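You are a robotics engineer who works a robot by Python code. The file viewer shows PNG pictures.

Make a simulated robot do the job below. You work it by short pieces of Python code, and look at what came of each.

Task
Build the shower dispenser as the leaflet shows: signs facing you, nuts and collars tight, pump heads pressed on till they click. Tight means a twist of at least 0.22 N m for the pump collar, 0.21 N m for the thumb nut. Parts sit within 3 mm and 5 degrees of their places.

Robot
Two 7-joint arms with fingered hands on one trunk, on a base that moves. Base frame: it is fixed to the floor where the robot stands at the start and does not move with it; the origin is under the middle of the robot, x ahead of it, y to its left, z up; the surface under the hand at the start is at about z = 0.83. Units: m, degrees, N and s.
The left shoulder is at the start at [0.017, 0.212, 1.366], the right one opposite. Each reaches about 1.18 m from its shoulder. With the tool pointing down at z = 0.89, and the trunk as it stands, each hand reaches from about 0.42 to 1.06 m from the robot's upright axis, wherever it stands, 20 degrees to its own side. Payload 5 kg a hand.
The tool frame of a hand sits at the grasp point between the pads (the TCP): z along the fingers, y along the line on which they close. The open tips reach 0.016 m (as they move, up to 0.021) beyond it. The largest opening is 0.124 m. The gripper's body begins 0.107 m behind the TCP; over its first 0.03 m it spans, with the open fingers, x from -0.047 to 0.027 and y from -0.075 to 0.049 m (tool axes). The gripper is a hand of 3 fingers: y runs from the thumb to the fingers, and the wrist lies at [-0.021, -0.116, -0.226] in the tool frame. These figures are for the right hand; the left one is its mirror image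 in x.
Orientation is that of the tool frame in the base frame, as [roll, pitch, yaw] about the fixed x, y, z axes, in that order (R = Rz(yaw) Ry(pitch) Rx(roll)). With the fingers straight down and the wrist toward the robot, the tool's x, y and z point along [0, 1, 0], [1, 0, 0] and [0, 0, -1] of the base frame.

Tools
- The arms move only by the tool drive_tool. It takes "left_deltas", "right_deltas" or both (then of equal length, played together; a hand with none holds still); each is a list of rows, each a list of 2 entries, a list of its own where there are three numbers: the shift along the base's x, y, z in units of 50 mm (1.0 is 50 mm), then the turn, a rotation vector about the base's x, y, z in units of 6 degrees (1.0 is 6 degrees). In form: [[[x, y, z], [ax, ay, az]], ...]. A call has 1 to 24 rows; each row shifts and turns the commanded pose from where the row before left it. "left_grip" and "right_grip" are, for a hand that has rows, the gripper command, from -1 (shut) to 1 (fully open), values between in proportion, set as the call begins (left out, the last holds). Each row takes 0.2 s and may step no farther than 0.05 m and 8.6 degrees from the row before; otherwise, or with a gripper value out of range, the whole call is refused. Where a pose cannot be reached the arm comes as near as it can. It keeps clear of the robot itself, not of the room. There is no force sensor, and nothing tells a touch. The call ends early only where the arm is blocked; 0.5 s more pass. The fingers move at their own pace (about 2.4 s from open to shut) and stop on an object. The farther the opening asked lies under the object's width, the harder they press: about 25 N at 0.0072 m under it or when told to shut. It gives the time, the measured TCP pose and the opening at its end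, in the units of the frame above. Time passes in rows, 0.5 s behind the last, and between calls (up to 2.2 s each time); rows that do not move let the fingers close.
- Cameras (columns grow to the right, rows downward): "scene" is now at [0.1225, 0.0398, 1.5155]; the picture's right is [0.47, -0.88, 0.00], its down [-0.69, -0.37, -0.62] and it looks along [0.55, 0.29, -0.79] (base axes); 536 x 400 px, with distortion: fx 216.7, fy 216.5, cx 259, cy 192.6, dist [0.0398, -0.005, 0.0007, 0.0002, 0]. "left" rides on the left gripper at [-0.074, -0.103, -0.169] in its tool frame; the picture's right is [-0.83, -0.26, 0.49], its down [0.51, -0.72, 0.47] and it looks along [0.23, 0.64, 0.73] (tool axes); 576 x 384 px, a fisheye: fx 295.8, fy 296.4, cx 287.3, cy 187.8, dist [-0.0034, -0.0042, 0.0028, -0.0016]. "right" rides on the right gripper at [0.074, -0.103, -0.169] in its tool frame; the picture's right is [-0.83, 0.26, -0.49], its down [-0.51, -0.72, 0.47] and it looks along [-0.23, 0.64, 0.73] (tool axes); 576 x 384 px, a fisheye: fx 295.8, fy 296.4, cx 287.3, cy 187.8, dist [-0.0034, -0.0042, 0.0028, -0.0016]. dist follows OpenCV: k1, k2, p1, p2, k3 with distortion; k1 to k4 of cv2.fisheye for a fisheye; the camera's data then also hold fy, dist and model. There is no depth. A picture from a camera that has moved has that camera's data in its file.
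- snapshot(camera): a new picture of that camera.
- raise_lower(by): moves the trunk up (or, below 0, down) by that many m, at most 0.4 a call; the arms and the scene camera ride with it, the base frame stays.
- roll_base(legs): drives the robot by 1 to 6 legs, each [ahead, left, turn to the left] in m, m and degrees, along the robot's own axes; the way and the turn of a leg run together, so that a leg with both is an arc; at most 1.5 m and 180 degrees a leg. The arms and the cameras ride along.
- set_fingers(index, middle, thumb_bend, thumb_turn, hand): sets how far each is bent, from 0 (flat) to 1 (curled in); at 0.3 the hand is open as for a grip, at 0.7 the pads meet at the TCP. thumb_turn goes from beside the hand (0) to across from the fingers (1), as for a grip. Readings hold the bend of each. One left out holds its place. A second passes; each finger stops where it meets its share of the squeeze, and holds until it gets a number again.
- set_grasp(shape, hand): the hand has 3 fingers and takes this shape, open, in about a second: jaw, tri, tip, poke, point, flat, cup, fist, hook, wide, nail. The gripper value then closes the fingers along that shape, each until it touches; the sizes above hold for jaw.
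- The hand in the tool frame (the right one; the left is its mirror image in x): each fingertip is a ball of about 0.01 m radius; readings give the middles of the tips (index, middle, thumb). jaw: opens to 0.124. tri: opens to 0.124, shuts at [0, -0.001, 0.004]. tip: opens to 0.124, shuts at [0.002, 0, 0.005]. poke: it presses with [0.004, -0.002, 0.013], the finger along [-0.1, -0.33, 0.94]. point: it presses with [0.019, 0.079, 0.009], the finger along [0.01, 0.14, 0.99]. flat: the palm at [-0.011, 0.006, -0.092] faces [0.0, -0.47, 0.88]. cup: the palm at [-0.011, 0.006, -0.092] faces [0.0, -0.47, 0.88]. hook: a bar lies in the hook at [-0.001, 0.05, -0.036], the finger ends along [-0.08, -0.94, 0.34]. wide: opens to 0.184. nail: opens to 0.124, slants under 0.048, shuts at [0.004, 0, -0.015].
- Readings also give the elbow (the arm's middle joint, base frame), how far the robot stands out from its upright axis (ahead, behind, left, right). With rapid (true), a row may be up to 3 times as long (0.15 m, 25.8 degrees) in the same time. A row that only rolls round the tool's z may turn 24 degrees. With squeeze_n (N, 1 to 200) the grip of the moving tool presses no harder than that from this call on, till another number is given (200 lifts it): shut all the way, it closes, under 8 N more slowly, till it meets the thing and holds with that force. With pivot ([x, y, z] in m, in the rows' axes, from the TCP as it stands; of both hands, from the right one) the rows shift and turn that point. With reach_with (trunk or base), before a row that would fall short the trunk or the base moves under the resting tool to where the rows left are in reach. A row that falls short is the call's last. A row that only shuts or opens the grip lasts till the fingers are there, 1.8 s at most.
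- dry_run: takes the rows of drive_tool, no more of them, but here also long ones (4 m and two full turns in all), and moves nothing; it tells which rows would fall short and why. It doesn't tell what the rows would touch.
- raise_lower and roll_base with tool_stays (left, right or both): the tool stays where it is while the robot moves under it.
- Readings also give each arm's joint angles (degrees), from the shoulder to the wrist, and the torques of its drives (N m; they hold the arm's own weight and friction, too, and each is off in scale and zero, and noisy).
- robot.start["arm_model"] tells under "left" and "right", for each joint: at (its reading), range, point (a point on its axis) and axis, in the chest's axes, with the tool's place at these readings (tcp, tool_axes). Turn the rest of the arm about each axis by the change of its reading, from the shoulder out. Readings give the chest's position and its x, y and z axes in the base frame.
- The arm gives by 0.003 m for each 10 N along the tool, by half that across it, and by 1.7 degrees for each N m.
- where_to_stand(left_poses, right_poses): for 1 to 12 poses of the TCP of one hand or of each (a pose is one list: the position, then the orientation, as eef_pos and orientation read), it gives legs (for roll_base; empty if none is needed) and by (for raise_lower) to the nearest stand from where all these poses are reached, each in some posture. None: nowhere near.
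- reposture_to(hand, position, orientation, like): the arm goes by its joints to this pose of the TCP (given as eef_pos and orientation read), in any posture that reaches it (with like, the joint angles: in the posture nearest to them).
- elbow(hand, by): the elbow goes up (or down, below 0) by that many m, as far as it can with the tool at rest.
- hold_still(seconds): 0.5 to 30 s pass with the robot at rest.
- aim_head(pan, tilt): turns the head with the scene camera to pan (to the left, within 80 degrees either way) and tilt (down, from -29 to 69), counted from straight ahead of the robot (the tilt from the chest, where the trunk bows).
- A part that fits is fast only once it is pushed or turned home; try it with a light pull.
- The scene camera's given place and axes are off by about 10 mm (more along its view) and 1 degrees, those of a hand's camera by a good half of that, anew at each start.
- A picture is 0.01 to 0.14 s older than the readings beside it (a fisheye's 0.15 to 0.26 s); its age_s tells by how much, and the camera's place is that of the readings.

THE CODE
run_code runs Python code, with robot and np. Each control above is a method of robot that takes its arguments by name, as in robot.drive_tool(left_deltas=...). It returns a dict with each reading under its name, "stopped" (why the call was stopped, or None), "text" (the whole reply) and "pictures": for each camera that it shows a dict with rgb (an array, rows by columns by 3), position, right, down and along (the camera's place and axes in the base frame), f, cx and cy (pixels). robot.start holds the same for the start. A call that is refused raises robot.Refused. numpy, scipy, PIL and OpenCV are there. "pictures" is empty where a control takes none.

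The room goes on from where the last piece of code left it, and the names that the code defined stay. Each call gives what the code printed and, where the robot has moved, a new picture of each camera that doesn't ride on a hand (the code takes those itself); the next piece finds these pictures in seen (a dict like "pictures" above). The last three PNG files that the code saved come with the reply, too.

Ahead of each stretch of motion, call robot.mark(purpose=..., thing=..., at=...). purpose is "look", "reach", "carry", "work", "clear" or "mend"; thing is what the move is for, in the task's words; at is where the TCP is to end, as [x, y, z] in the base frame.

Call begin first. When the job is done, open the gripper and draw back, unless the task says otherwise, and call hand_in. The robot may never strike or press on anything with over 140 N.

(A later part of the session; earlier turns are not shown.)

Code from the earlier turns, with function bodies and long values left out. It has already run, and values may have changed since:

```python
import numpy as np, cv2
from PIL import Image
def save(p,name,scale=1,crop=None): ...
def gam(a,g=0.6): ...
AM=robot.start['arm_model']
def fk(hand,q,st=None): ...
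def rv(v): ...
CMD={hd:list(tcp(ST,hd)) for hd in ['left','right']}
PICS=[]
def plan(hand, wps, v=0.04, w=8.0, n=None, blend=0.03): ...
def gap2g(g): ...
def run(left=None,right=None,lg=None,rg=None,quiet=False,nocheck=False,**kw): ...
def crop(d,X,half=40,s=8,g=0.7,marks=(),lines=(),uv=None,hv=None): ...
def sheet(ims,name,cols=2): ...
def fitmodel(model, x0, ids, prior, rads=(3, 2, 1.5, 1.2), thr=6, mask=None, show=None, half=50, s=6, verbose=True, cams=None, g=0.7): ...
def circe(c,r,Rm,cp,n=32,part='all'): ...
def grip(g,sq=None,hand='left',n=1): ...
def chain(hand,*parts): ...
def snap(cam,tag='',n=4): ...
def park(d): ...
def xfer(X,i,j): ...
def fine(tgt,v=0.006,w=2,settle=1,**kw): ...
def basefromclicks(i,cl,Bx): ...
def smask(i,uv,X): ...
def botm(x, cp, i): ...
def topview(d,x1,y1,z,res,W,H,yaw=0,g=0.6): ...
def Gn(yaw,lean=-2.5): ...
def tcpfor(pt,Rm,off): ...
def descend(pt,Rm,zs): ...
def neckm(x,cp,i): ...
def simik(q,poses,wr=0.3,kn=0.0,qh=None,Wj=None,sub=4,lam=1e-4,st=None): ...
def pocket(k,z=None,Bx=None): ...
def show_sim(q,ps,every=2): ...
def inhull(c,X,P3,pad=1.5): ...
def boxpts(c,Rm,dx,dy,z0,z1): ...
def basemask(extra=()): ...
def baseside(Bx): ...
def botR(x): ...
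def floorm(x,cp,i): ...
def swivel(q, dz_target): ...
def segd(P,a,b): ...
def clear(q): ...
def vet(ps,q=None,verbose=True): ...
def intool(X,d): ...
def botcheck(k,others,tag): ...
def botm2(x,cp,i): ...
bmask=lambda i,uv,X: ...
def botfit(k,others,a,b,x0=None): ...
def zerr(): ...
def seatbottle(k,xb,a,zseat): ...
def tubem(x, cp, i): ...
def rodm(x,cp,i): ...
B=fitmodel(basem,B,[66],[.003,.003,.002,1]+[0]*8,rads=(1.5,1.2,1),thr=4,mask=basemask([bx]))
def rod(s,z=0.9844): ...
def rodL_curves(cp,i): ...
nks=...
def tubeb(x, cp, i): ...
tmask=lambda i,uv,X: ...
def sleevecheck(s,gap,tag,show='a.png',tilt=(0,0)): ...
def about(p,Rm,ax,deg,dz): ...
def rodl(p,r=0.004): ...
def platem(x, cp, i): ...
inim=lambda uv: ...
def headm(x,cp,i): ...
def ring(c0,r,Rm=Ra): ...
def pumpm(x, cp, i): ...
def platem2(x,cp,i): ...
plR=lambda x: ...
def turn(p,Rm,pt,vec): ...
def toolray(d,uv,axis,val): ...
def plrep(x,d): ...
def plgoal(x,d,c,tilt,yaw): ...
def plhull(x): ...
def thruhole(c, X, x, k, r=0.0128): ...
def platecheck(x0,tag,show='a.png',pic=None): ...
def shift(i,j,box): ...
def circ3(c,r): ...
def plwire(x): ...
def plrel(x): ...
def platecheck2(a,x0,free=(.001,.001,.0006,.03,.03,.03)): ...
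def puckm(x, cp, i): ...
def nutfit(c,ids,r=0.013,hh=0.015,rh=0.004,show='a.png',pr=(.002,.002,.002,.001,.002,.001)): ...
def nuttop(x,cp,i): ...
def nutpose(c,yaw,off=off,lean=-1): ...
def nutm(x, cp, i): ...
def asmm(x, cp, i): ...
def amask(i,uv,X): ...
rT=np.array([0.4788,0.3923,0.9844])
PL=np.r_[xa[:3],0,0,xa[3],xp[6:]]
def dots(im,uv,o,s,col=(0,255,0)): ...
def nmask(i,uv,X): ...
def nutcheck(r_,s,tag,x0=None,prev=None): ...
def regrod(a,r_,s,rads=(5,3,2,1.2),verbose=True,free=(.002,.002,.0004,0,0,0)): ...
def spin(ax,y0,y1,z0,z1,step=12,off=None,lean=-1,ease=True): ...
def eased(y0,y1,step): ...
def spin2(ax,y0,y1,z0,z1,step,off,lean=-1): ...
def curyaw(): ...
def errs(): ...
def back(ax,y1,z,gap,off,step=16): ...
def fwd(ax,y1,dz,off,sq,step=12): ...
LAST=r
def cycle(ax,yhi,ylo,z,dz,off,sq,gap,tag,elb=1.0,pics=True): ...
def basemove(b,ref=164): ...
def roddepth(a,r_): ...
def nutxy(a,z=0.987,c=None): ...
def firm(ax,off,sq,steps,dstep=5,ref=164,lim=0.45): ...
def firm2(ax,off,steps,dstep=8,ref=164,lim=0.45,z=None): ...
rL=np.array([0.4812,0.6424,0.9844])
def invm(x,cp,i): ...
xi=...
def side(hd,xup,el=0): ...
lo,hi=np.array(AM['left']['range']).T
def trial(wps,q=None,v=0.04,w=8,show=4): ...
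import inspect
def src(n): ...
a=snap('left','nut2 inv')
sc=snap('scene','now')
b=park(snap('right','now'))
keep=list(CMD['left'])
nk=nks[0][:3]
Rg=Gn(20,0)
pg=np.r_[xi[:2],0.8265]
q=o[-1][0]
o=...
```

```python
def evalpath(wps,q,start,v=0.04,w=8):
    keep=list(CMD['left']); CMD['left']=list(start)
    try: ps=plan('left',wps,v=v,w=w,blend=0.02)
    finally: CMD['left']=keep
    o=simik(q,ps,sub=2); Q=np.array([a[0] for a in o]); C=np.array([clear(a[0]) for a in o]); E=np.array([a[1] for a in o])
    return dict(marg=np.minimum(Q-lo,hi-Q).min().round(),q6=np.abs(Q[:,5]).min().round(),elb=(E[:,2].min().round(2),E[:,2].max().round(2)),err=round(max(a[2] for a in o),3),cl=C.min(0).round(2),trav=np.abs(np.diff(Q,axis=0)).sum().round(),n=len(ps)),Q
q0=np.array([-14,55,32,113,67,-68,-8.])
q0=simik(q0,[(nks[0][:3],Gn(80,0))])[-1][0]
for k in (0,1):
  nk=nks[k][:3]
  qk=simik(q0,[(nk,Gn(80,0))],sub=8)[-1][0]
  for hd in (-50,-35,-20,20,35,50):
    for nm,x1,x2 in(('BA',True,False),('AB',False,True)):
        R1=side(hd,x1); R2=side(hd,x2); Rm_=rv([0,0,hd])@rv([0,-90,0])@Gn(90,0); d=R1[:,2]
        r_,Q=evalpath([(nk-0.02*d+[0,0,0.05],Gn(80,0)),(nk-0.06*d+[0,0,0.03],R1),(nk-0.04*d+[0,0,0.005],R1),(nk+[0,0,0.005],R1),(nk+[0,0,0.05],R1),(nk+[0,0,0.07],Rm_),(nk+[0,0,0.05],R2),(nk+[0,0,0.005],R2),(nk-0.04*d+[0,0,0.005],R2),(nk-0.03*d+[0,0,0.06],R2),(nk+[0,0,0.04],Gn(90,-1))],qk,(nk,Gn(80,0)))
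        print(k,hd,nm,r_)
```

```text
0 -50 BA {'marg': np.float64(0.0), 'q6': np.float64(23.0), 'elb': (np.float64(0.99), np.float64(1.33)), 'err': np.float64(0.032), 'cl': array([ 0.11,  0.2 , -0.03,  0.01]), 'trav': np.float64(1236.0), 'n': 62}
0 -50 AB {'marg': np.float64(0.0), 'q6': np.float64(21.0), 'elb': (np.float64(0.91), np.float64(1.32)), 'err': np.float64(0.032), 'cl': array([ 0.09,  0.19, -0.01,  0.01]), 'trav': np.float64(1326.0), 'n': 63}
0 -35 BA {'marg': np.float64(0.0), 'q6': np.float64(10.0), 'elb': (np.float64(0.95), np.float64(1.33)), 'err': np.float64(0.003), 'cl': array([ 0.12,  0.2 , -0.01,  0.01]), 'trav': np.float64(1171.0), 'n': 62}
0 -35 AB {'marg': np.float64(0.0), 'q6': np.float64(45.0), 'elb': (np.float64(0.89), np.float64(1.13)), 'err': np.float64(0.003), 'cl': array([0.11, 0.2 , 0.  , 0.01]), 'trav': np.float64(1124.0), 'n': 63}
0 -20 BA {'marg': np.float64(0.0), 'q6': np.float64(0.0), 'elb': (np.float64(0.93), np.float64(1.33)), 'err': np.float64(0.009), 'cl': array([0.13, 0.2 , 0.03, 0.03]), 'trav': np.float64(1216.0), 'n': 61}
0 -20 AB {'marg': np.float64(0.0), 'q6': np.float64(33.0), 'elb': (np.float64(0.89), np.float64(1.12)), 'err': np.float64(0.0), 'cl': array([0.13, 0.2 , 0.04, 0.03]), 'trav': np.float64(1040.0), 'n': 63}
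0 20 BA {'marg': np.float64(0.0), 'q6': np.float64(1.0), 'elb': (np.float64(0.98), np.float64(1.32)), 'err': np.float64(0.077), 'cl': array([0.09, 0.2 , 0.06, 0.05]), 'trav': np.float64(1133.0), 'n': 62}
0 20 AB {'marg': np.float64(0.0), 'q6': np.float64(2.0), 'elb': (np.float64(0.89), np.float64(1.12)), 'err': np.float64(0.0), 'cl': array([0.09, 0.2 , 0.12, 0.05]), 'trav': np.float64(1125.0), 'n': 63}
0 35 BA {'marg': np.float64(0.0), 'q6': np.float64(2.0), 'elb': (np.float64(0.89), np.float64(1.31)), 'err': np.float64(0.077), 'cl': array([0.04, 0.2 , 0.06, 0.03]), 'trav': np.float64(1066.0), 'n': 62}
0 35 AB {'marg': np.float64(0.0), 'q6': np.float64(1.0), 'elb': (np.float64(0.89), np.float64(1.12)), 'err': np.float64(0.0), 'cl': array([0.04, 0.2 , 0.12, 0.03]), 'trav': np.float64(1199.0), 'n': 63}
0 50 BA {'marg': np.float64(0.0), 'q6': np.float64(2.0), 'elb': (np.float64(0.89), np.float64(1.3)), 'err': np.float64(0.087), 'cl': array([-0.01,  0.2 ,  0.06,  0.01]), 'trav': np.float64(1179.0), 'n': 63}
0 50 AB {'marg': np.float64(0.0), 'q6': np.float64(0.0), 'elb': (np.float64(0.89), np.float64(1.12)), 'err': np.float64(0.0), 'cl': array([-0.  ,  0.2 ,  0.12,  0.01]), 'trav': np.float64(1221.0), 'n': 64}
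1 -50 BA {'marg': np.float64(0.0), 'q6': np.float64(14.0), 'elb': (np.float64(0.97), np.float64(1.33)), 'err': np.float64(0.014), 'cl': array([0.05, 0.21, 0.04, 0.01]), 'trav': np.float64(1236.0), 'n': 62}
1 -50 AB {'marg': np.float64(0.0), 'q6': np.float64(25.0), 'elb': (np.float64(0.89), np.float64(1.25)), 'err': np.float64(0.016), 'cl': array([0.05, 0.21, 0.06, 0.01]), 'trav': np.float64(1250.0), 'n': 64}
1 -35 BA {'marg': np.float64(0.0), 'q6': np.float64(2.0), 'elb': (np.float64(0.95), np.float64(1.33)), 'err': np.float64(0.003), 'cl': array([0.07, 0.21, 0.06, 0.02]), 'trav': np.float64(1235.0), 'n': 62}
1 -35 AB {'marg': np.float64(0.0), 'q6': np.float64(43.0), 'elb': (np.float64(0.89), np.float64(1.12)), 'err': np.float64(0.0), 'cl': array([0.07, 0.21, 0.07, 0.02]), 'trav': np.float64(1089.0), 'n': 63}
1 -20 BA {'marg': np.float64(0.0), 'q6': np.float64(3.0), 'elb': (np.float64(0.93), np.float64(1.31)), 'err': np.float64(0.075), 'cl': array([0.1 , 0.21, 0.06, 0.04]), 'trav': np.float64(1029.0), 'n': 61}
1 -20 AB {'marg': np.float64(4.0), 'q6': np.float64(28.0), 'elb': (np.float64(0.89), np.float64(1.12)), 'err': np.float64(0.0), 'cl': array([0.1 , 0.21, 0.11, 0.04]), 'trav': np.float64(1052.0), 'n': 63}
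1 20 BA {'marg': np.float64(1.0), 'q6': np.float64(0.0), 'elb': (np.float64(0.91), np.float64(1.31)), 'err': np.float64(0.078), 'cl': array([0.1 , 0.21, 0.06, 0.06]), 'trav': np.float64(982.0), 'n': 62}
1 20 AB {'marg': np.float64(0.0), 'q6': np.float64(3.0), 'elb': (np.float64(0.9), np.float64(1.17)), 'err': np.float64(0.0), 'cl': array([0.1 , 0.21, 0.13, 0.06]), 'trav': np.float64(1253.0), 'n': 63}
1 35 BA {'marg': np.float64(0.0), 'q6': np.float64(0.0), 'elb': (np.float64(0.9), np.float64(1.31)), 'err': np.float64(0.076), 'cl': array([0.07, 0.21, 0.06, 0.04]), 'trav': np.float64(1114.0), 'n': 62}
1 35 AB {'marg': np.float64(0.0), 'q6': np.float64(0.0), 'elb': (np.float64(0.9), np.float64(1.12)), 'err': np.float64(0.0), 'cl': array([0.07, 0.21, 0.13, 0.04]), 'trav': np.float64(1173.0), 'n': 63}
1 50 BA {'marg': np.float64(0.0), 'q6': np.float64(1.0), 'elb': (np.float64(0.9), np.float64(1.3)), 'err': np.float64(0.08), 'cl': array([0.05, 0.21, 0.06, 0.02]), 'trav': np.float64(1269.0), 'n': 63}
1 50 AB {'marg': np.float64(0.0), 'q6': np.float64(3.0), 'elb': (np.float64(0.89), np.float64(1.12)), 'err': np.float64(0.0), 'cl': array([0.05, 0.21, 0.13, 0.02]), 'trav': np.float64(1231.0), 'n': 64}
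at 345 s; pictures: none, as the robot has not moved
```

```python
np.set_printoptions(linewidth=200,suppress=True)
p_,R_,pts,axs=fk('left',LAST['left_joint angles'],LAST); print('axis7 in tool',R_.T@axs[6],'wrist',R_.T@(pts[5]-p_),np.linalg.norm(pts[3]-pts[1]),np.linalg.norm(pts[5]-pts[3]))
keep=list(CMD['left'])
for k,hd,elA,elB in ((1,-25,10,0),(0,-25,10,0)):
    nk=nks[k][:3]; qk=simik(q0,[(nk,Gn(80,0))],sub=8)[-1][0]; CMD['left']=[nk,Gn(80,0)]
    R1=side(hd,False,elA); R2=side(hd,True,elB); Rm_=rv([0,0,hd])@rv([0,-60,0])@Gn(90,0); d=side(hd,False)[:,2]
    print(k,hd)
    o=trial([(nk-0.02*d+[0,0,0.05],Gn(80,0)),(nk-0.06*d+[0,0,0.03],R1),(nk-0.04*d+[0,0,0.005],R1),(nk+[0,0,0.005],R1),(nk+[0,0,0.05],R1),(nk+[0,0,0.08],Rm_),(nk+[0,0,0.05],R2),(nk+[0,0,0.005],R2),(nk-0.04*d+[0,0,0.005],R2),(nk-0.03*d+[0,0,0.06],R2),(nk+[0,0,0.04],Gn(90,-1))],q=qk,show=3)
CMD['left']=keep
```

```text
axis7 in tool [-0.     -0.6019 -0.7987] wrist [ 0.0214 -0.1159 -0.2255] 0.47973610827850205 0.44295863281175785
1 -25
0 [0.474 0.52  1.005] [-14.  55.  30. 122.  62. -70.   1.] elb [-0.06  0.61  1.11] err 0.0 marg 22.0 [0.19 0.21 0.13 0.28]
3 [0.456 0.528 1.034] [-16.  46.  40. 123.  67. -70.   5.] elb [-0.1   0.57  1.07] err 0.0 marg 21.0 [0.22 0.25 0.16 0.28]
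6 [0.448 0.532 1.03 ] [-15.  33.  45. 123.  69. -63.  12.] elb [-0.13  0.49  1.01] err 0.0 marg 21.0 [0.21 0.32 0.21 0.26]
9 [0.44  0.536 1.025] [-14.  20.  48. 124.  70. -56.  20.] elb [-0.14  0.4   0.96] err 0.0 marg 20.0 [0.22 0.39 0.21 0.23]
12 [0.432 0.539 1.021] [-12.   7.  51. 124.  69. -49.  29.] elb [-0.14  0.3   0.92] err 0.0 marg 20.0 [0.23 0.45 0.24 0.2 ]
15 [0.443 0.534 0.997] [ -7.  -3.  50. 123.  65. -42.  34.] elb [-0.11  0.21  0.9 ] err 0.0 marg 20.0 [0.21 0.48 0.28 0.16]
18 [0.48  0.517 1.039] [ -4.  -1.  48. 126.  60. -43.  35.] elb [-0.07  0.23  0.9 ] err 0.0 marg 18.0 [0.18 0.43 0.3  0.17]
21 [0.48  0.517 1.047] [ -8.   7.  45. 121.  83. -36.   2.] elb [-0.11  0.29  0.91] err 0.0 marg 23.0 [0.18 0.43 0.26 0.15]
24 [0.48  0.517 1.055] [ -6.  10.  47. 117.  99. -45. -31.] elb [-0.09  0.32  0.91] err 0.0 marg 27.0 [0.17 0.42 0.23 0.15]
27 [0.48  0.517 1.063] [ -4.  14.  49. 114. 106. -56. -53.] elb [-0.07  0.35  0.92] err 0.0 marg 30.0 [0.16 0.39 0.19 0.15]
30 [0.48  0.517 1.065] [ -1.  17.  50. 110. 110. -67. -75.] elb [-0.05  0.37  0.92] err 0.0 marg 34.0 [0.15 0.37 0.17 0.16]
33 [0.48  0.517 1.057] [   3.   16.   50.  105.  115.  -78. -100.] elb [-0.02  0.37  0.92] err 0.0 marg 37.0 [0.13 0.37 0.15 0.13]
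36 [0.48  0.517 1.05 ] [   6.   18.   50.  101.  117.  -90. -123.] elb [0.   0.39 0.92] err 0.0 marg 25.0 [0.12 0.36 0.13 0.12]
39 [0.48  0.517 1.042] [   8.   20.   49.   97.  115. -100. -145.] elb [0.02 0.4  0.93] err 0.0 marg 15.0 [0.11 0.34 0.12 0.11]
42 [0.475 0.519 0.997] [   7.   21.   48.   93.  111. -106. -163.] elb [0.02 0.41 0.93] err 0.0 marg 9.0 [0.1  0.37 0.11 0.08]
45 [0.454 0.529 1.047] [   6.   22.   52.   99.  114. -103. -153.] elb [0.   0.41 0.93] err 0.0 marg 12.0 [0.14 0.35 0.1  0.14]
48 [0.459 0.527 1.043] [   2.   17.   53.  109.  107.  -89. -132.] elb [-0.03  0.38  0.92] err 0.0 marg 26.0 [0.17 0.36 0.14 0.17]
51 [0.463 0.525 1.04 ] [  -1.   15.   52.  118.   94.  -78. -107.] elb [-0.05  0.36  0.92] err 0.0 marg 26.0 [0.19 0.36 0.19 0.2 ]
54 [0.468 0.522 1.036] [ -1.  16.  49. 125.  75. -74. -77.] elb [-0.05  0.37  0.92] err 0.0 marg 19.0 [0.2  0.34 0.23 0.22]
57 [0.473 0.52  1.033] [  3.  18.  45. 128.  55. -81. -47.] elb [-0.01  0.38  0.92] err 0.0 marg 16.0 [0.21 0.3  0.27 0.22]
60 [0.478 0.518 1.029] [ 10.  21.  39. 127.  42. -95. -23.] elb [0.04 0.41 0.93] err 0.0 marg 17.0 [0.2  0.24 0.29 0.2 ]
62 [0.48  0.517 1.028] [  14.   23.   36.  125.   38. -103.  -13.] elb [0.07 0.42 0.94] err 0.0 marg 12.0 [0.19 0.21 0.3  0.19]
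0 -25
0 [0.475 0.592 1.005] [-15.  55.  35. 114.  68. -70.  -8.] elb [-0.06  0.62  1.12] err 0.0 marg 30.0 [0.19 0.2  0.12 0.28]
3 [0.457 0.6   1.034] [-16.  48.  44. 114.  73. -70.  -3.] elb [-0.09  0.58  1.08] err 0.0 marg 30.0 [0.22 0.24 0.15 0.28]
6 [0.449 0.604 1.03 ] [-14.  36.  49. 114.  75. -64.   4.] elb [-0.12  0.52  1.02] err 0.0 marg 30.0 [0.22 0.31 0.14 0.25]
9 [0.441 0.608 1.025] [-12.  25.  52. 115.  76. -58.  14.] elb [-0.12  0.44  0.97] err 0.0 marg 29.0 [0.22 0.37 0.14 0.22]
12 [0.433 0.612 1.021] [ -9.  13.  55. 116.  75. -51.  25.] elb [-0.12  0.35  0.93] err 0.0 marg 28.0 [0.23 0.44 0.17 0.19]
15 [0.445 0.606 0.997] [ -5.   4.  54. 116.  71. -44.  32.] elb [-0.09  0.27  0.9 ] err 0.0 marg 27.0 [0.21 0.47 0.21 0.15]
18 [0.481 0.589 1.039] [ -2.   6.  52. 118.  66. -44.  33.] elb [-0.06  0.29  0.9 ] err 0.0 marg 26.0 [0.18 0.42 0.23 0.16]
21 [0.481 0.589 1.047] [ -4.  11.  51. 113.  88. -42.  -2.] elb [-0.07  0.33  0.91] err 0.0 marg 31.0 [0.18 0.42 0.19 0.14]
24 [0.481 0.589 1.055] [ -1.  13.  53. 108. 101. -52. -32.] elb [-0.05  0.35  0.91] err 0.0 marg 36.0 [0.17 0.41 0.16 0.14]
27 [0.481 0.589 1.063] [  2.  17.  54. 105. 107. -64. -55.] elb [-0.03  0.38  0.92] err 0.0 marg 39.0 [0.17 0.38 0.12 0.15]
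30 [0.481 0.589 1.065] [  4.  20.  54. 101. 111. -74. -76.] elb [-0.01  0.4   0.93] err 0.0 marg 41.0 [0.16 0.36 0.1  0.15]
33 [0.481 0.589 1.057] [   8.   21.   55.   96.  115.  -86. -101.] elb [0.02 0.41 0.93] err 0.0 marg 29.0 [0.15 0.36 0.08 0.12]
36 [0.481 0.589 1.05 ] [  11.   23.   54.   91.  116.  -97. -124.] elb [0.04 0.42 0.94] err 0.0 marg 18.0 [0.15 0.35 0.06 0.11]
39 [0.481 0.589 1.042] [  13.   25.   53.   87.  114. -107. -146.] elb [0.06 0.44 0.95] err 0.0 marg 8.0 [0.14 0.33 0.05 0.11]
42 [0.476 0.592 0.997] [  12.   26.   52.   82.  110. -113. -165.] elb [0.06 0.44 0.95] err 0.0 marg 2.0 [0.14 0.36 0.04 0.08]
45 [0.455 0.601 1.047] [  11.   26.   55.   88.  113. -110. -155.] elb [0.04 0.45 0.95] err 0.0 marg 5.0 [0.17 0.34 0.03 0.13]
48 [0.46  0.599 1.043] [   7.   21.   57.   99.  107.  -96. -134.] elb [0.01 0.41 0.93] err 0.0 marg 19.0 [0.18 0.35 0.07 0.16]
51 [0.465 0.597 1.04 ] [   4.   19.   57.  109.   95.  -84. -110.] elb [-0.01  0.39  0.92] err 0.0 marg 31.0 [0.19 0.35 0.12 0.19]
54 [0.469 0.595 1.036] [  3.  19.  54. 116.  78. -78. -81.] elb [-0.02  0.4   0.93] err 0.0 marg 28.0 [0.2  0.33 0.16 0.21]
57 [0.474 0.592 1.033] [  5.  22.  49. 120.  60. -82. -52.] elb [0.   0.42 0.93] err 0.0 marg 24.0 [0.21 0.28 0.2  0.22]
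60 [0.479 0.59  1.029] [ 10.  26.  43. 119.  47. -93. -27.] elb [0.04 0.44 0.95] err 0.0 marg 22.0 [0.2  0.23 0.22 0.2 ]
62 [0.481 0.589 1.028] [  13.   28.   40.  117.   42. -100.  -17.] elb [0.07 0.46 0.96] err 0.0 marg 15.0 [0.19 0.2  0.23 0.19]
at 345 s; pictures: none, as the robot has not moved
```

```python
Rg=Gn(20,0); noffn=np.array([-0.0035,0,0])
pg=tcpfor(np.r_[xi[:2],0.8265],Rg,noffn)
robot.mark(purpose='mend',thing='thumb nut',at=pg.tolist())
ps=plan('left',[(np.r_[0.535,0.728,0.925],Gn(60,0)),(np.r_[pg[:2]+[-0.004,0.004],0.895],Rg)],v=0.02,w=8,blend=0.01)
if vet(ps):
    run(ps)
    a1=snap('left','nut2 inv b')
    LAST=robot.set_grasp(shape='nail',hand='left')
    ps=plan('left',[(pg+[0,0,0.035],Rg)],v=0.005,w=8,blend=0.002)
    run(ps+[ps[-1]],lg=gap2g(0.038))
    a=snap('left','nut2 inv c'); print(LAST['left_fingertips'])
    save(a1,'a.png',2); save(a,'b.png',2)
```

```text
rows 12 clear asm/shelf/wall/table [0.114 0.174 0.031 0.189] err 0.0 margin [ 58.  80. 121.  50.  70.  23.  77.] end [ 32.  59.  -6.  57.  93. -92. -95.] [0.14 0.62 1.15]
left t 347.9 pos [0.5498 0.7172 0.8976] err mm [ 2.  -0.1  2.6] ori [179.6, 0.1, 19.6] err [-0.41 -0.04 -0.4 ] gap 0.043 elbow [0.1436, 0.6211, 1.1509]
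pic 252 left nut2 inv b
left t 351.1 pos [0.5533 0.7123 0.8639] err mm [ 1.5 -1.   2.4] ori [179.8, 0.2, 19.7] err [-0.26  0.12 -0.3 ] gap 0.0376 elbow [0.1508, 0.6105, 1.1348]
pic 253 left nut2 inv c
[[-0.0043, 0.0282, -0.0161], [0.0131, -0.0038, -0.0568], [-0.0034, -0.0288, -0.0171]]
at 351 s; pictures: scene, a.png, b.png
```

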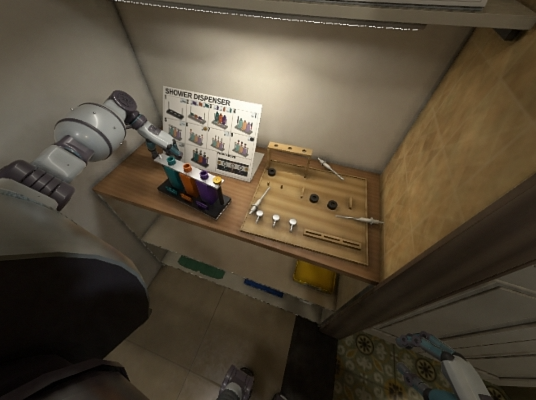

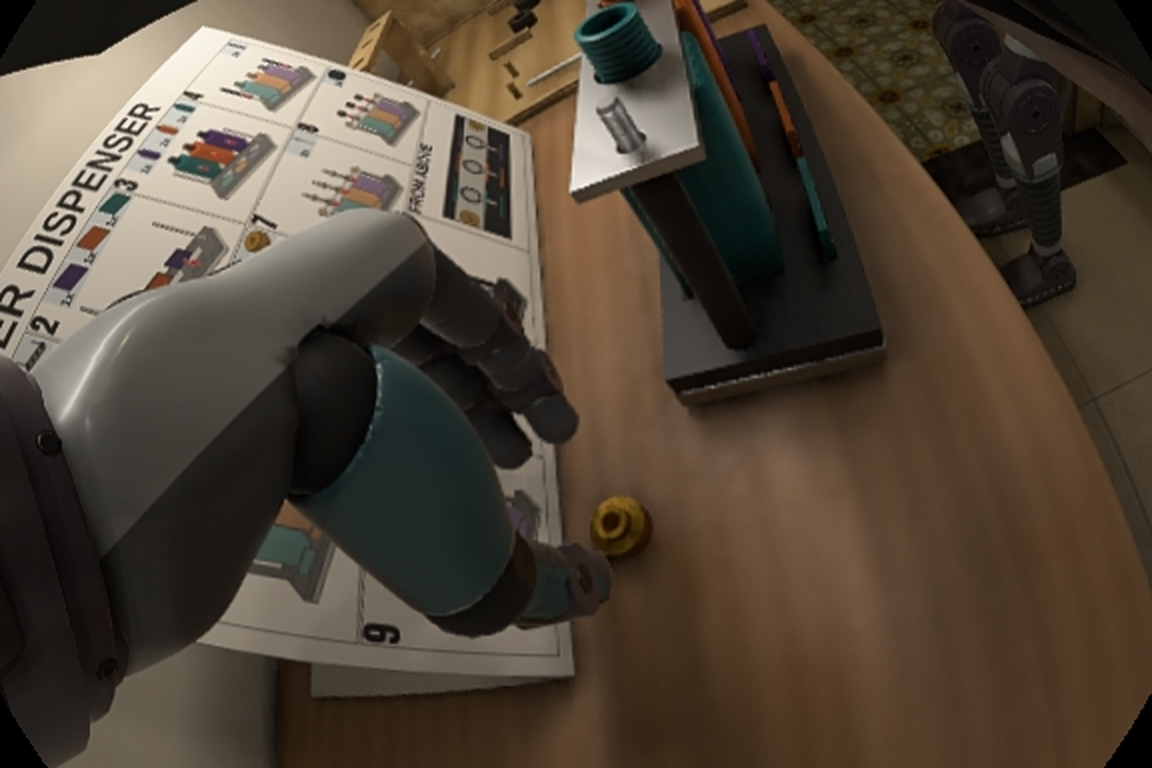

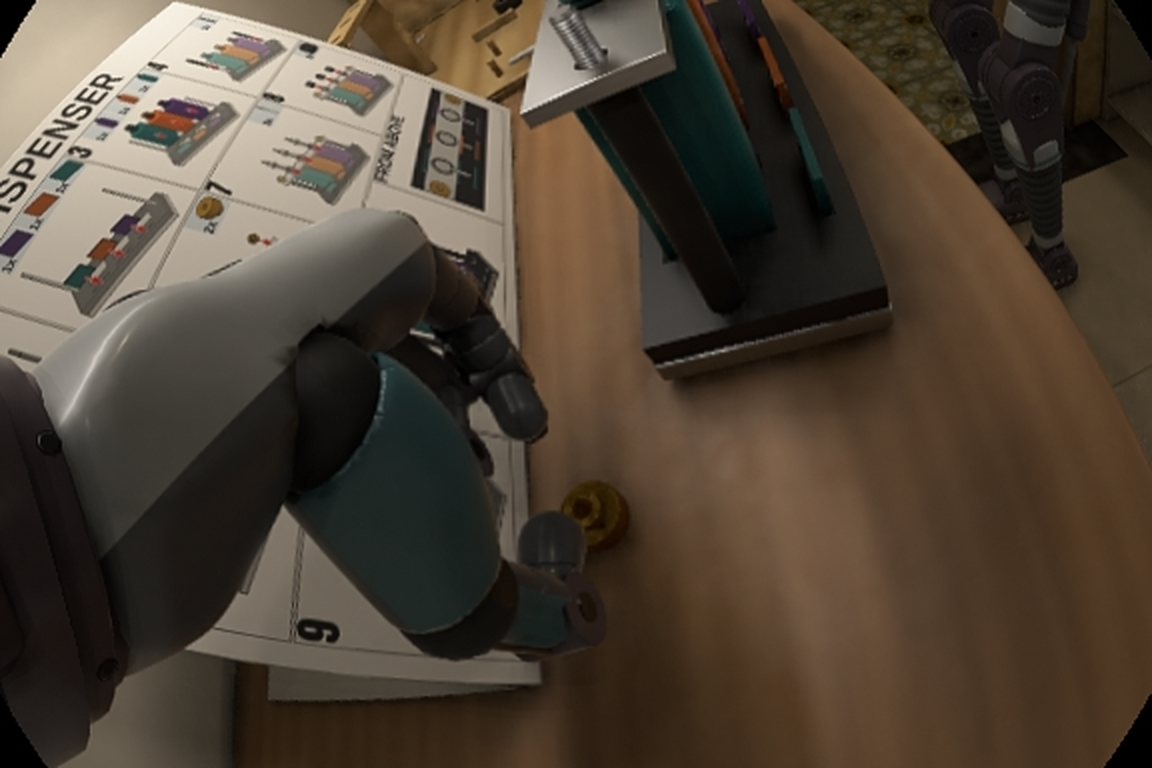

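```python
x=fitmodel(invm,xi,[249,252,253],[.003,.003,.002,.001,0.0003],rads=(3,2,1.5,1),thr=3,mask=lambda i,uv,X:~((i==253)&(uv[:,0]<295)&(uv[:,1]>252))&~((i==252)&(uv[:,0]<308)&(uv[:,1]>271)),show='a.png',half=26,s=10,g=0.55)
x3=fitmodel(invm,x,[253],[.003,.003,0,0,0],rads=(2,1.5,1),thr=3,mask=lambda i,uv,X:~((uv[:,0]<295)&(uv[:,1]>252)),show='b.png',half=26,s=12,g=0.55)
print(intool(x3[:3],a))
```

```text
fit [0.5494 0.7126 0.8289 0.0149 0.007 ] 
 sd [0.0001 0.0001 0.0002 0.0003 0.0001] n [84, 65, 60] med px 0.33
fit [0.5502 0.7129 0.8289 0.0149 0.007 ] 
 sd [0.0001 0.0001 0.     0.     0.    ] n [60] med px 0.19
[-0.0024 -0.0017  0.0347]
at 351 s; pictures: a.png, b.png
```

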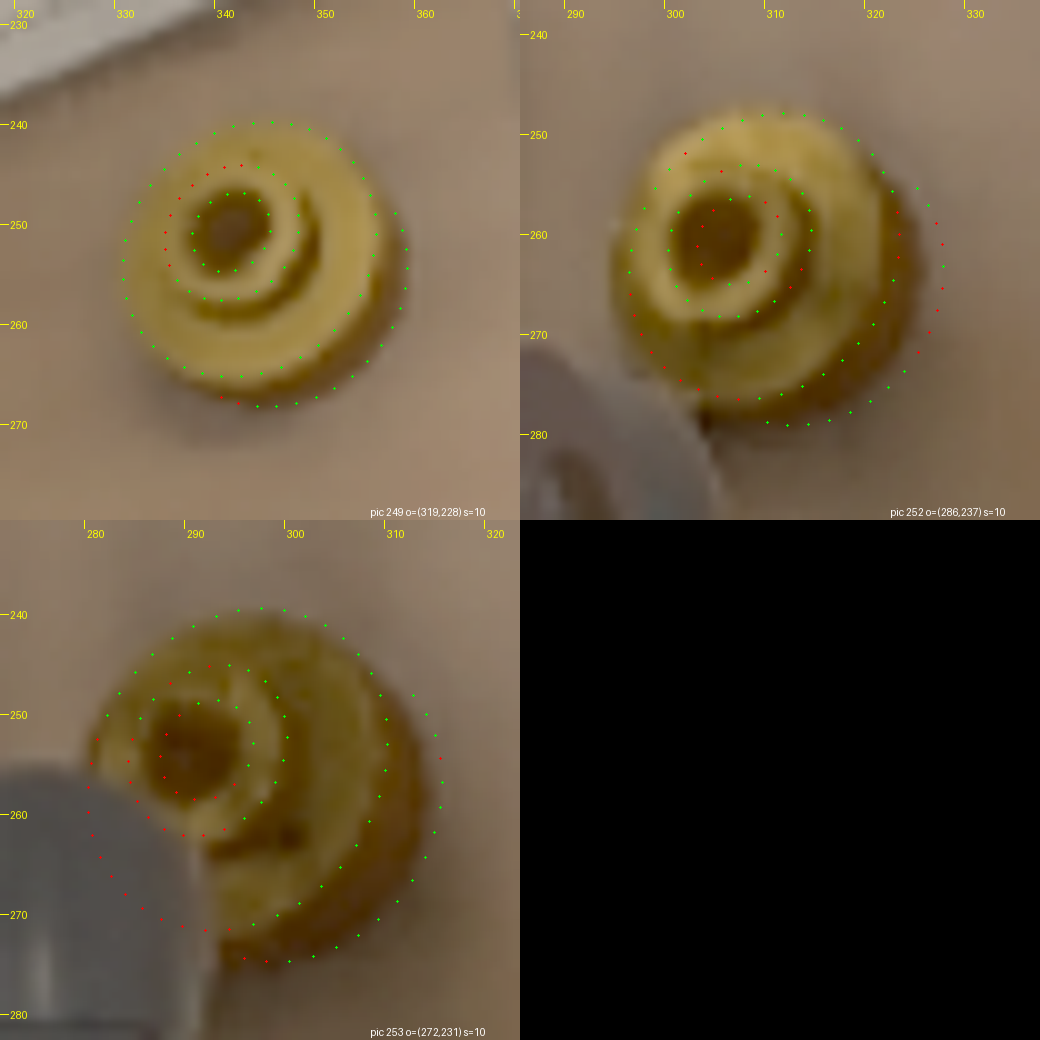

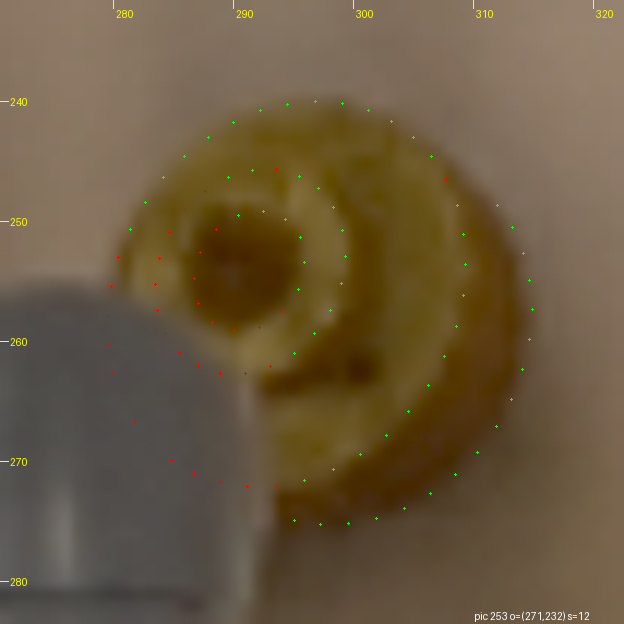

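```python
p0=CMD['left'][0].copy(); d=Rg@np.array([0.0014,-0.0014,0]); pg=np.r_[(p0+d)[:2],0.8235]
ps=chain('left',([(np.r_[pg[:2],0.842],Rg)],dict(v=0.007,blend=0.001)),([(pg,Rg)],dict(v=0.004,blend=0.001)))
run(ps+[ps[-1]])
a=snap('left','nut2 nails down'); print(LAST['left_fingertips'],LAST['left_joint torques'])
sheet([crop(a,None,60,7,0.55,uv=np.array([280,240]),lines=[circ3(x3[:3]+[0,0,0.0103],0.0134)])],'a.png')
```

```text
left t 353.4 pos [0.5535 0.7141 0.8245] err mm [ 0.9 -1.   1. ] ori [179.7, 0.2, 19.7] err [-0.35  0.09 -0.3 ] gap 0.0382 elbow [0.1665, 0.6012, 1.1219]
pic 254 left nut2 nails down
[[-0.0043, 0.0282, -0.0161], [0.0131, -0.0038, -0.0568], [-0.0028, -0.0294, -0.0168]] [23.91, 34.9, 11.06, 8.66, 1.12, -0.48, 0.24]
at 353 s; pictures: scene, a.png
```

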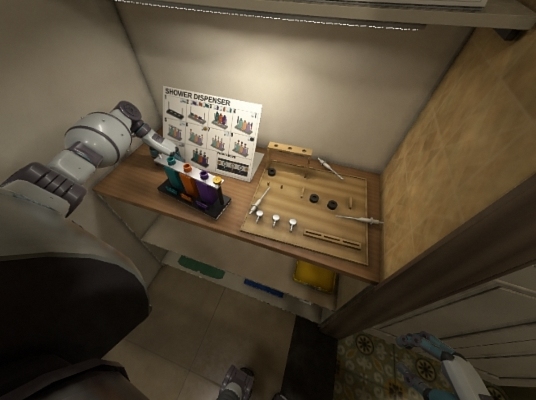

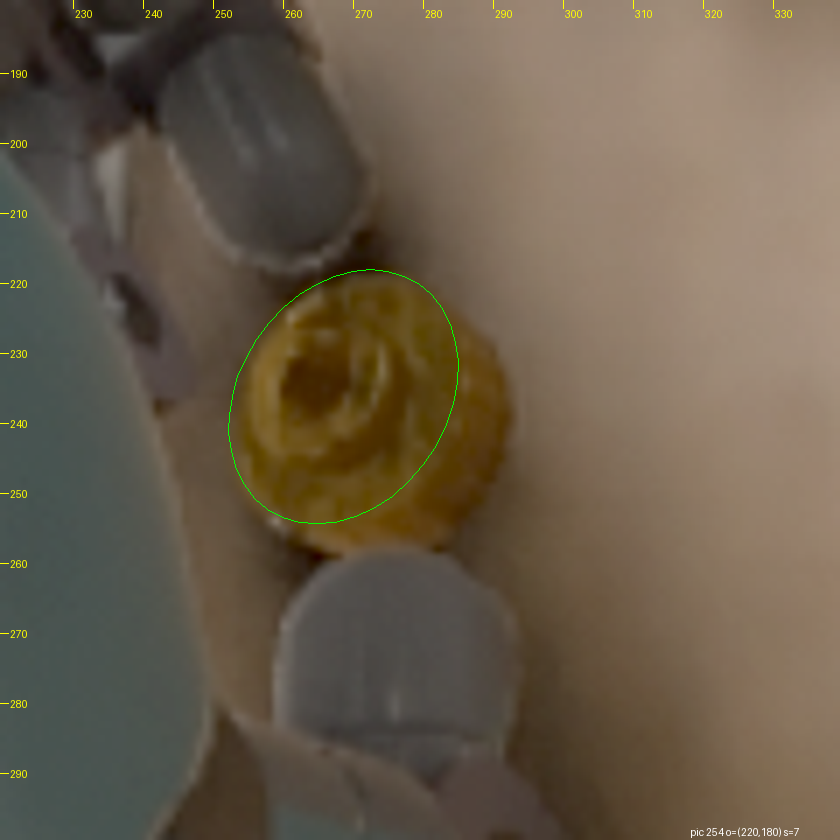

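```python
x4=fitmodel(invm,x3,[254],[.003,.003,0,0,0],rads=(2,1.5,1),thr=3,mask=lambda i,uv,X:(uv[:,1]<256),verbose=True); print(intool(x4[:3],a))
pg=pg-[0,0,0.0025]
fine((pg,Rg),v=0.002); print(LAST['left_fingertips'],LAST['left_joint torques'])
grip(0,5)
a=snap('left','nut2 pinched')
sheet([crop(a,None,60,7,0.55,uv=np.array([280,240]))],'a.png')
```

```text
fit [0.55   0.7137 0.8289 0.0149 0.007 ] 
 sd [0.0001 0.0002 0.     0.     0.    ] n [73] med px 0.26
[-0.0038 -0.0008 -0.0048]
left t 354.2 pos [0.5533 0.7145 0.8243] err mm [ 0.7 -0.6  3.3] ori [179.7, 0.2, 19.8] err [-0.35  0.09 -0.2 ] gap 0.0387 elbow [0.1656, 0.599, 1.1281]
[[-0.0044, 0.029, -0.0151], [0.0131, -0.0038, -0.0568], [-0.0028, -0.0294, -0.0168]] [21.99, 31.91, 9.24, 6.28, 0.28, -0.33, 0.05]
left t 355.7 pos [0.5536 0.7143 0.8242] err mm [ 1.  -0.8  3.2] ori [179.6, 0.1, 19.7] err [-0.41 -0.04 -0.3 ] gap 0.0243 elbow [0.1656, 0.599, 1.1281]
tips [[-0.0051, 0.021, -0.0156], [0.0134, -0.0054, -0.063], [-0.0026, -0.0236, -0.0171]] bend [0.72, 0.96, 0.5, 1.0]
pic 255 left nut2 pinched
at 356 s; pictures: scene, a.png
```

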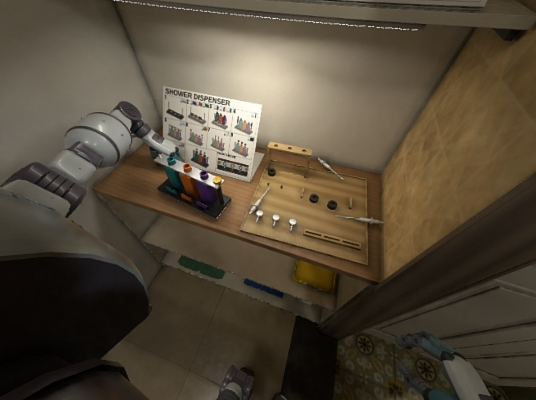

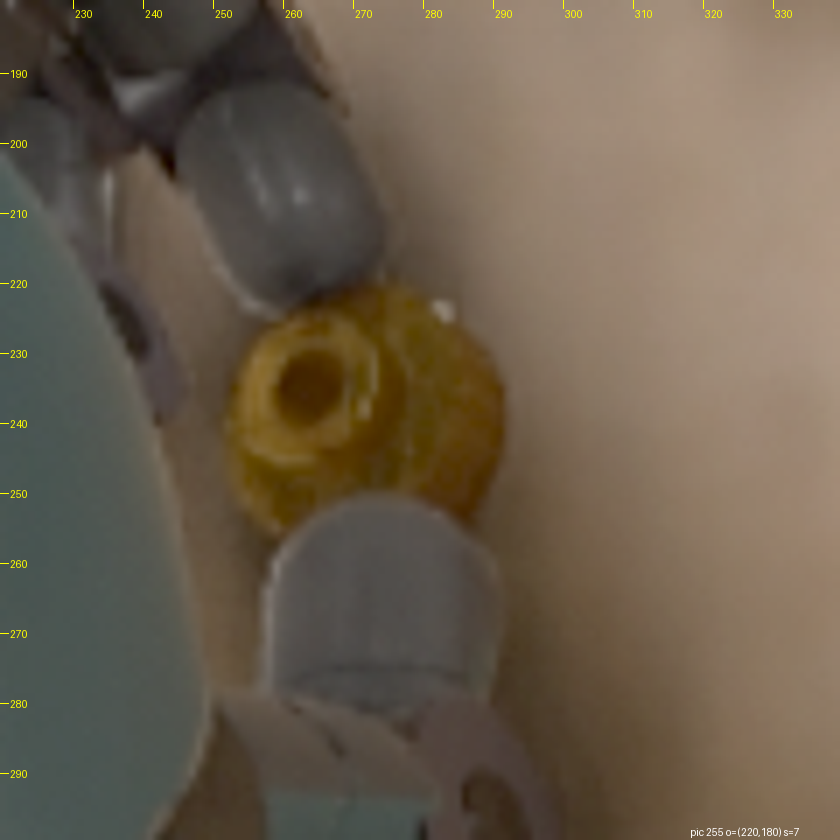

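```python
ps=plan('left',[(pg+[0,0,0.02],Rg)],v=0.005,blend=0.001)
run(ps+[ps[-1]]); print(LAST['left_fingertips'])
a=snap('left','nut2 lifted')
def invm2(x,cp,i):
    Rm=rv([x[3],x[4],0]); b0=np.array(x[:3]); n=Rm[:,2]
    return [circe(b0+n*0.0100,0.0134,Rm,cp,40),circe(b0,0.0134,Rm,cp,40,'near'),circe(b0+n*x[5],0.007,Rm,cp,24),circe(b0+n*x[5],0.0041,Rm,cp,14)]
x5=fitmodel(invm2,np.r_[xfer(x4[:3],254,a['id']),0,0,0.015],[a['id']],[.002,.002,.002,8,8,0.001],rads=(3,2,1.5,1),thr=3,mask=lambda i,uv,X:(uv[:,1]<250),show='b.png',half=30,s=12,g=0.55); print(intool(x5[:3],a))
sheet([crop(a,None,60,7,0.55,uv=np.array([280,240]))],'a.png')
```

```text
left t 357.2 pos [0.5542 0.7145 0.843 ] err mm [ 1.6 -0.6  2. ] ori [179.9, 0.1, 19.8] err [-0.13  0.06 -0.2 ] gap 0.0233 elbow [0.1592, 0.6067, 1.1312]
[[-0.0052, 0.0195, -0.0156], [0.0122, -0.0039, -0.0679], [-0.0026, -0.0236, -0.0171]]
pic 256 left nut2 lifted
fit [ 0.5476  0.7172  0.8524  4.1174 -3.2693  0.0145] 
 sd [0.0011 0.0009 0.0015 1.4707 1.1972 0.0003] n [62] med px 0.22
[-0.0045 -0.0047 -0.0097]
at 357 s; pictures: scene, b.png, a.png
```

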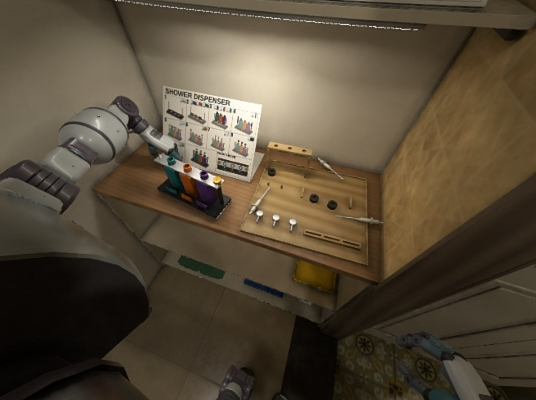

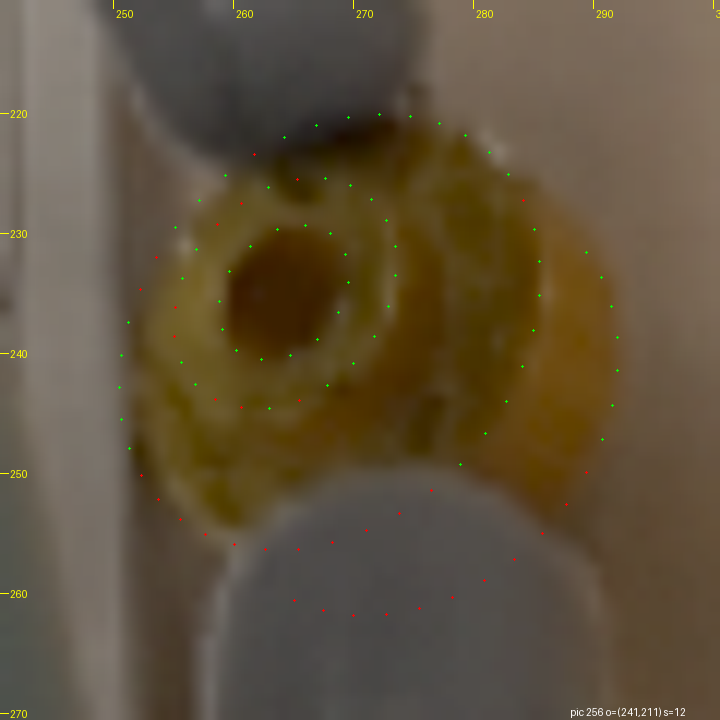

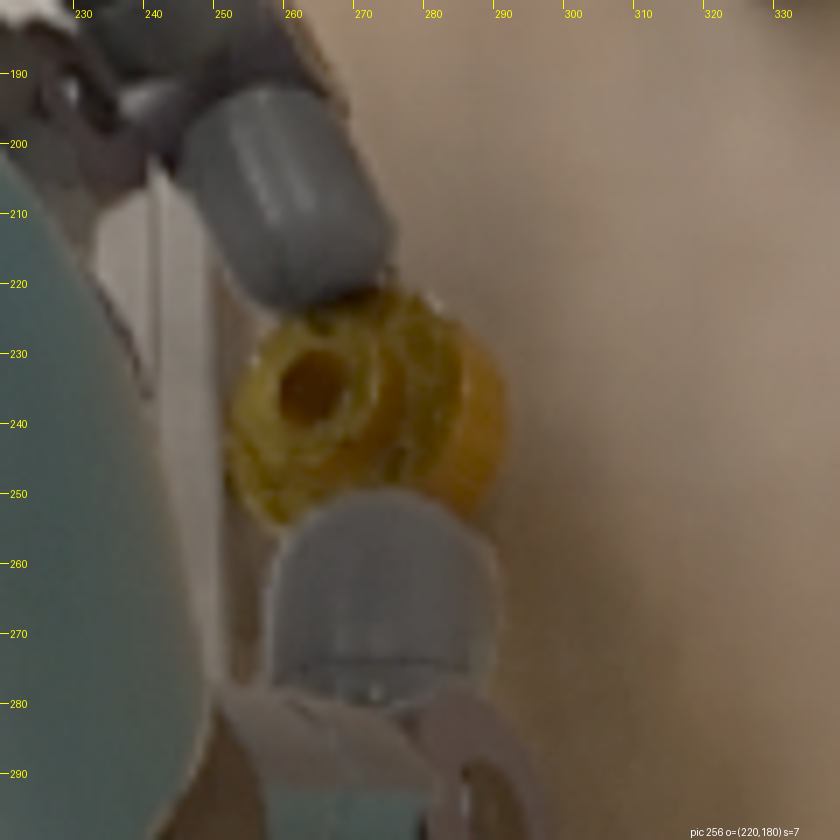

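```python
nk=nks[1][:3].copy(); offi=np.array([-0.0038,-0.0018,-0.005]); Rn=Gn(85,0)
pn=tcpfor(nk,Rn,offi)
robot.mark(purpose='mend',thing='thumb nut',at=pn.tolist())
ps=plan('left',[(np.r_[0.548,0.715,0.97],Gn(30,0)),(np.r_[0.525,0.675,1.02],Gn(45,0)),(pn+[0.003,0.02,0.03],Gn(80,0)),(pn+[0,0,0.014],Rn)],v=0.025,w=6,blend=0.025)
if vet(ps):
    run(ps+[ps[-1]]); print(LAST['left_fingertips'])
    a=snap('left','nut2 over neck'); b=park(snap('right','nut2 over neck'))
    sheet([crop(a,None,60,7,0.55,uv=np.array([285,250]),lines=[circ3(nk,0.0124)]),crop(b,nk+[0,0,0.01],25,16,0.6)],'a.png'); save(a,'b.png',2)
```

```text
rows 17 clear asm/shelf/wall/table [0.089 0.098 0.035 0.142] err 0.0 margin [ 52.  79. 116.  22.  65.  26.  74.] end [-13.  56.  28. 122.  58. -69.   8.] [-0.06  0.61  1.12]
left t 361.1 pos [0.4825 0.5189 0.999 ] err mm [ 0.4 -1.5  2.5] ori [-179.7, 0.0, 84.6] err [ 0.03  0.3  -0.4 ] gap 0.0 elbow [-0.0568, 0.6208, 1.124]
[[-0.0073, 0.0064, -0.0138], [0.0122, -0.0039, -0.0679], [-0.0032, -0.0101, -0.0157]]
pic 257 left nut2 over neck
pic 258 right nut2 over neck
at 361 s; pictures: scene, a.png, b.png
```

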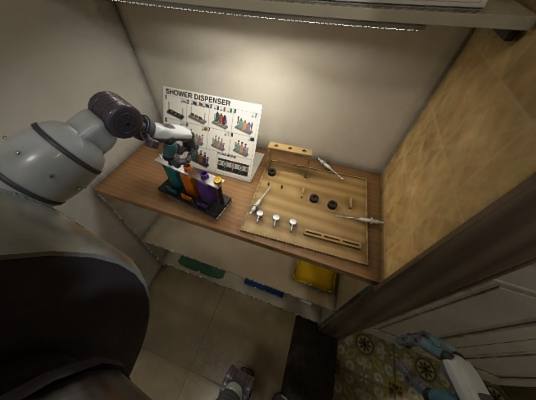

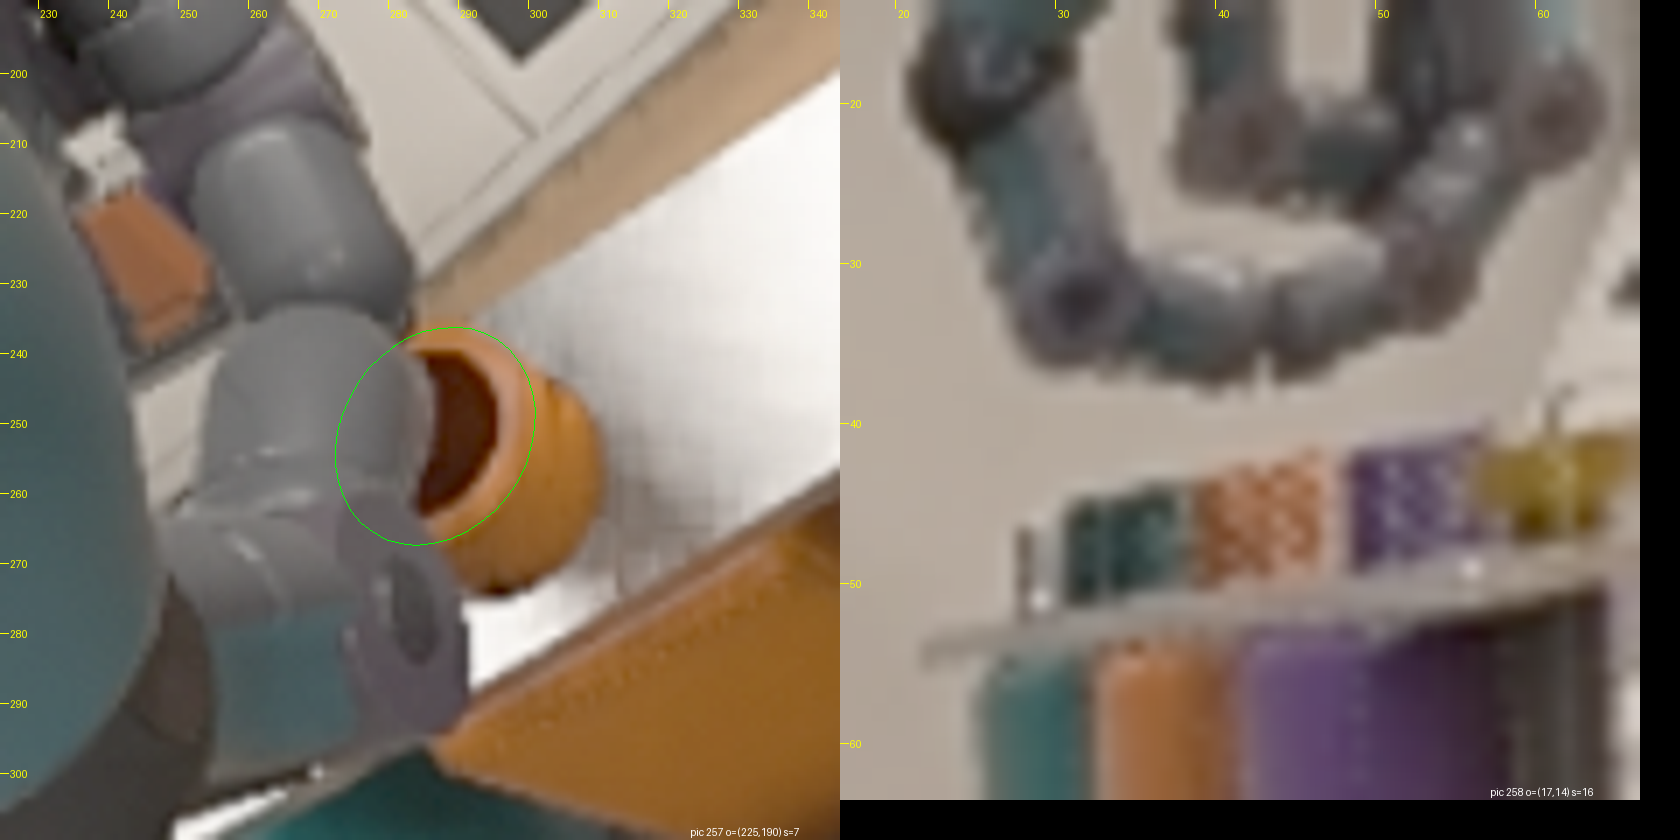

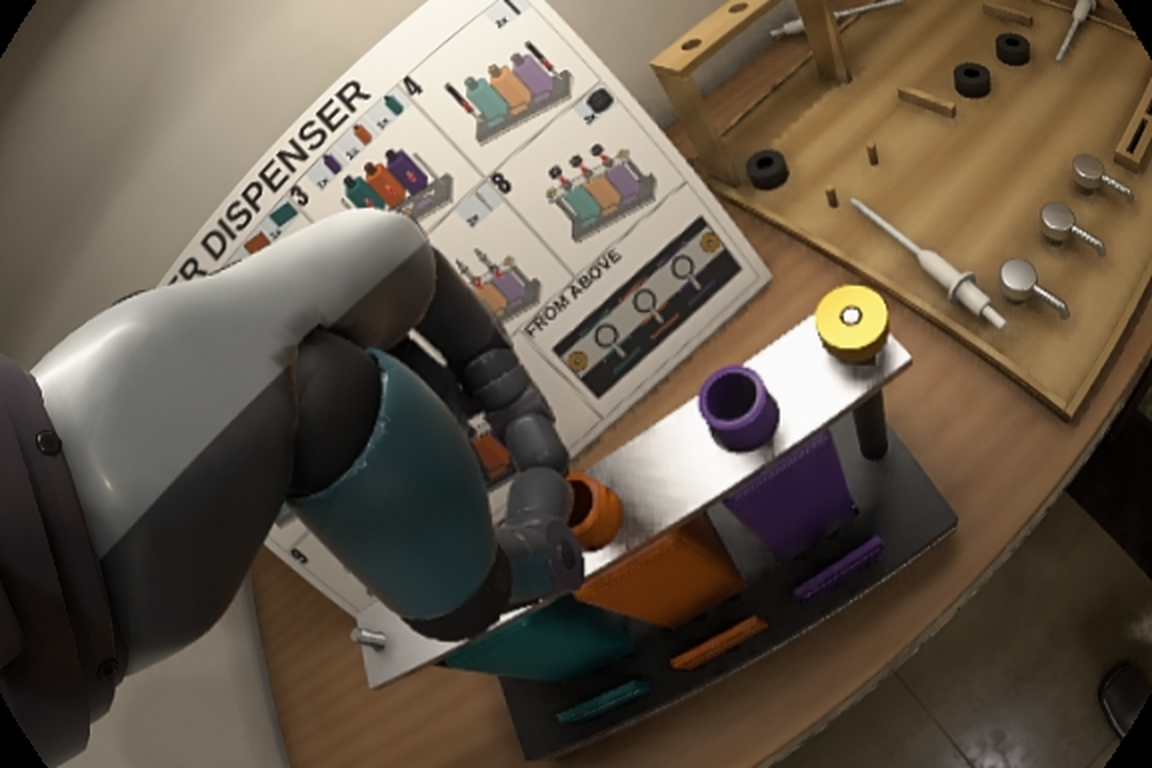

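```python
sc=snap('scene','search nut2')
sheet([crop(sc,None,70,7,0.6,uv=np.array([165,175])),crop(PICS[250],None,70,7,0.6,uv=np.array([165,175]))],'a.png')
sheet([crop(b,None,70,7,0.6,uv=np.array([70,80])),crop(PICS[251],None,70,7,0.6,uv=np.array([70,80]))],'b.png')
Image.fromarray(gam(sc['rgb'],0.55)).resize((1608,1200),Image.LANCZOS).save('c.png')
```

```text
pic 259 scene search nut2
at 361 s; pictures: a.png, b.png, c.png
```

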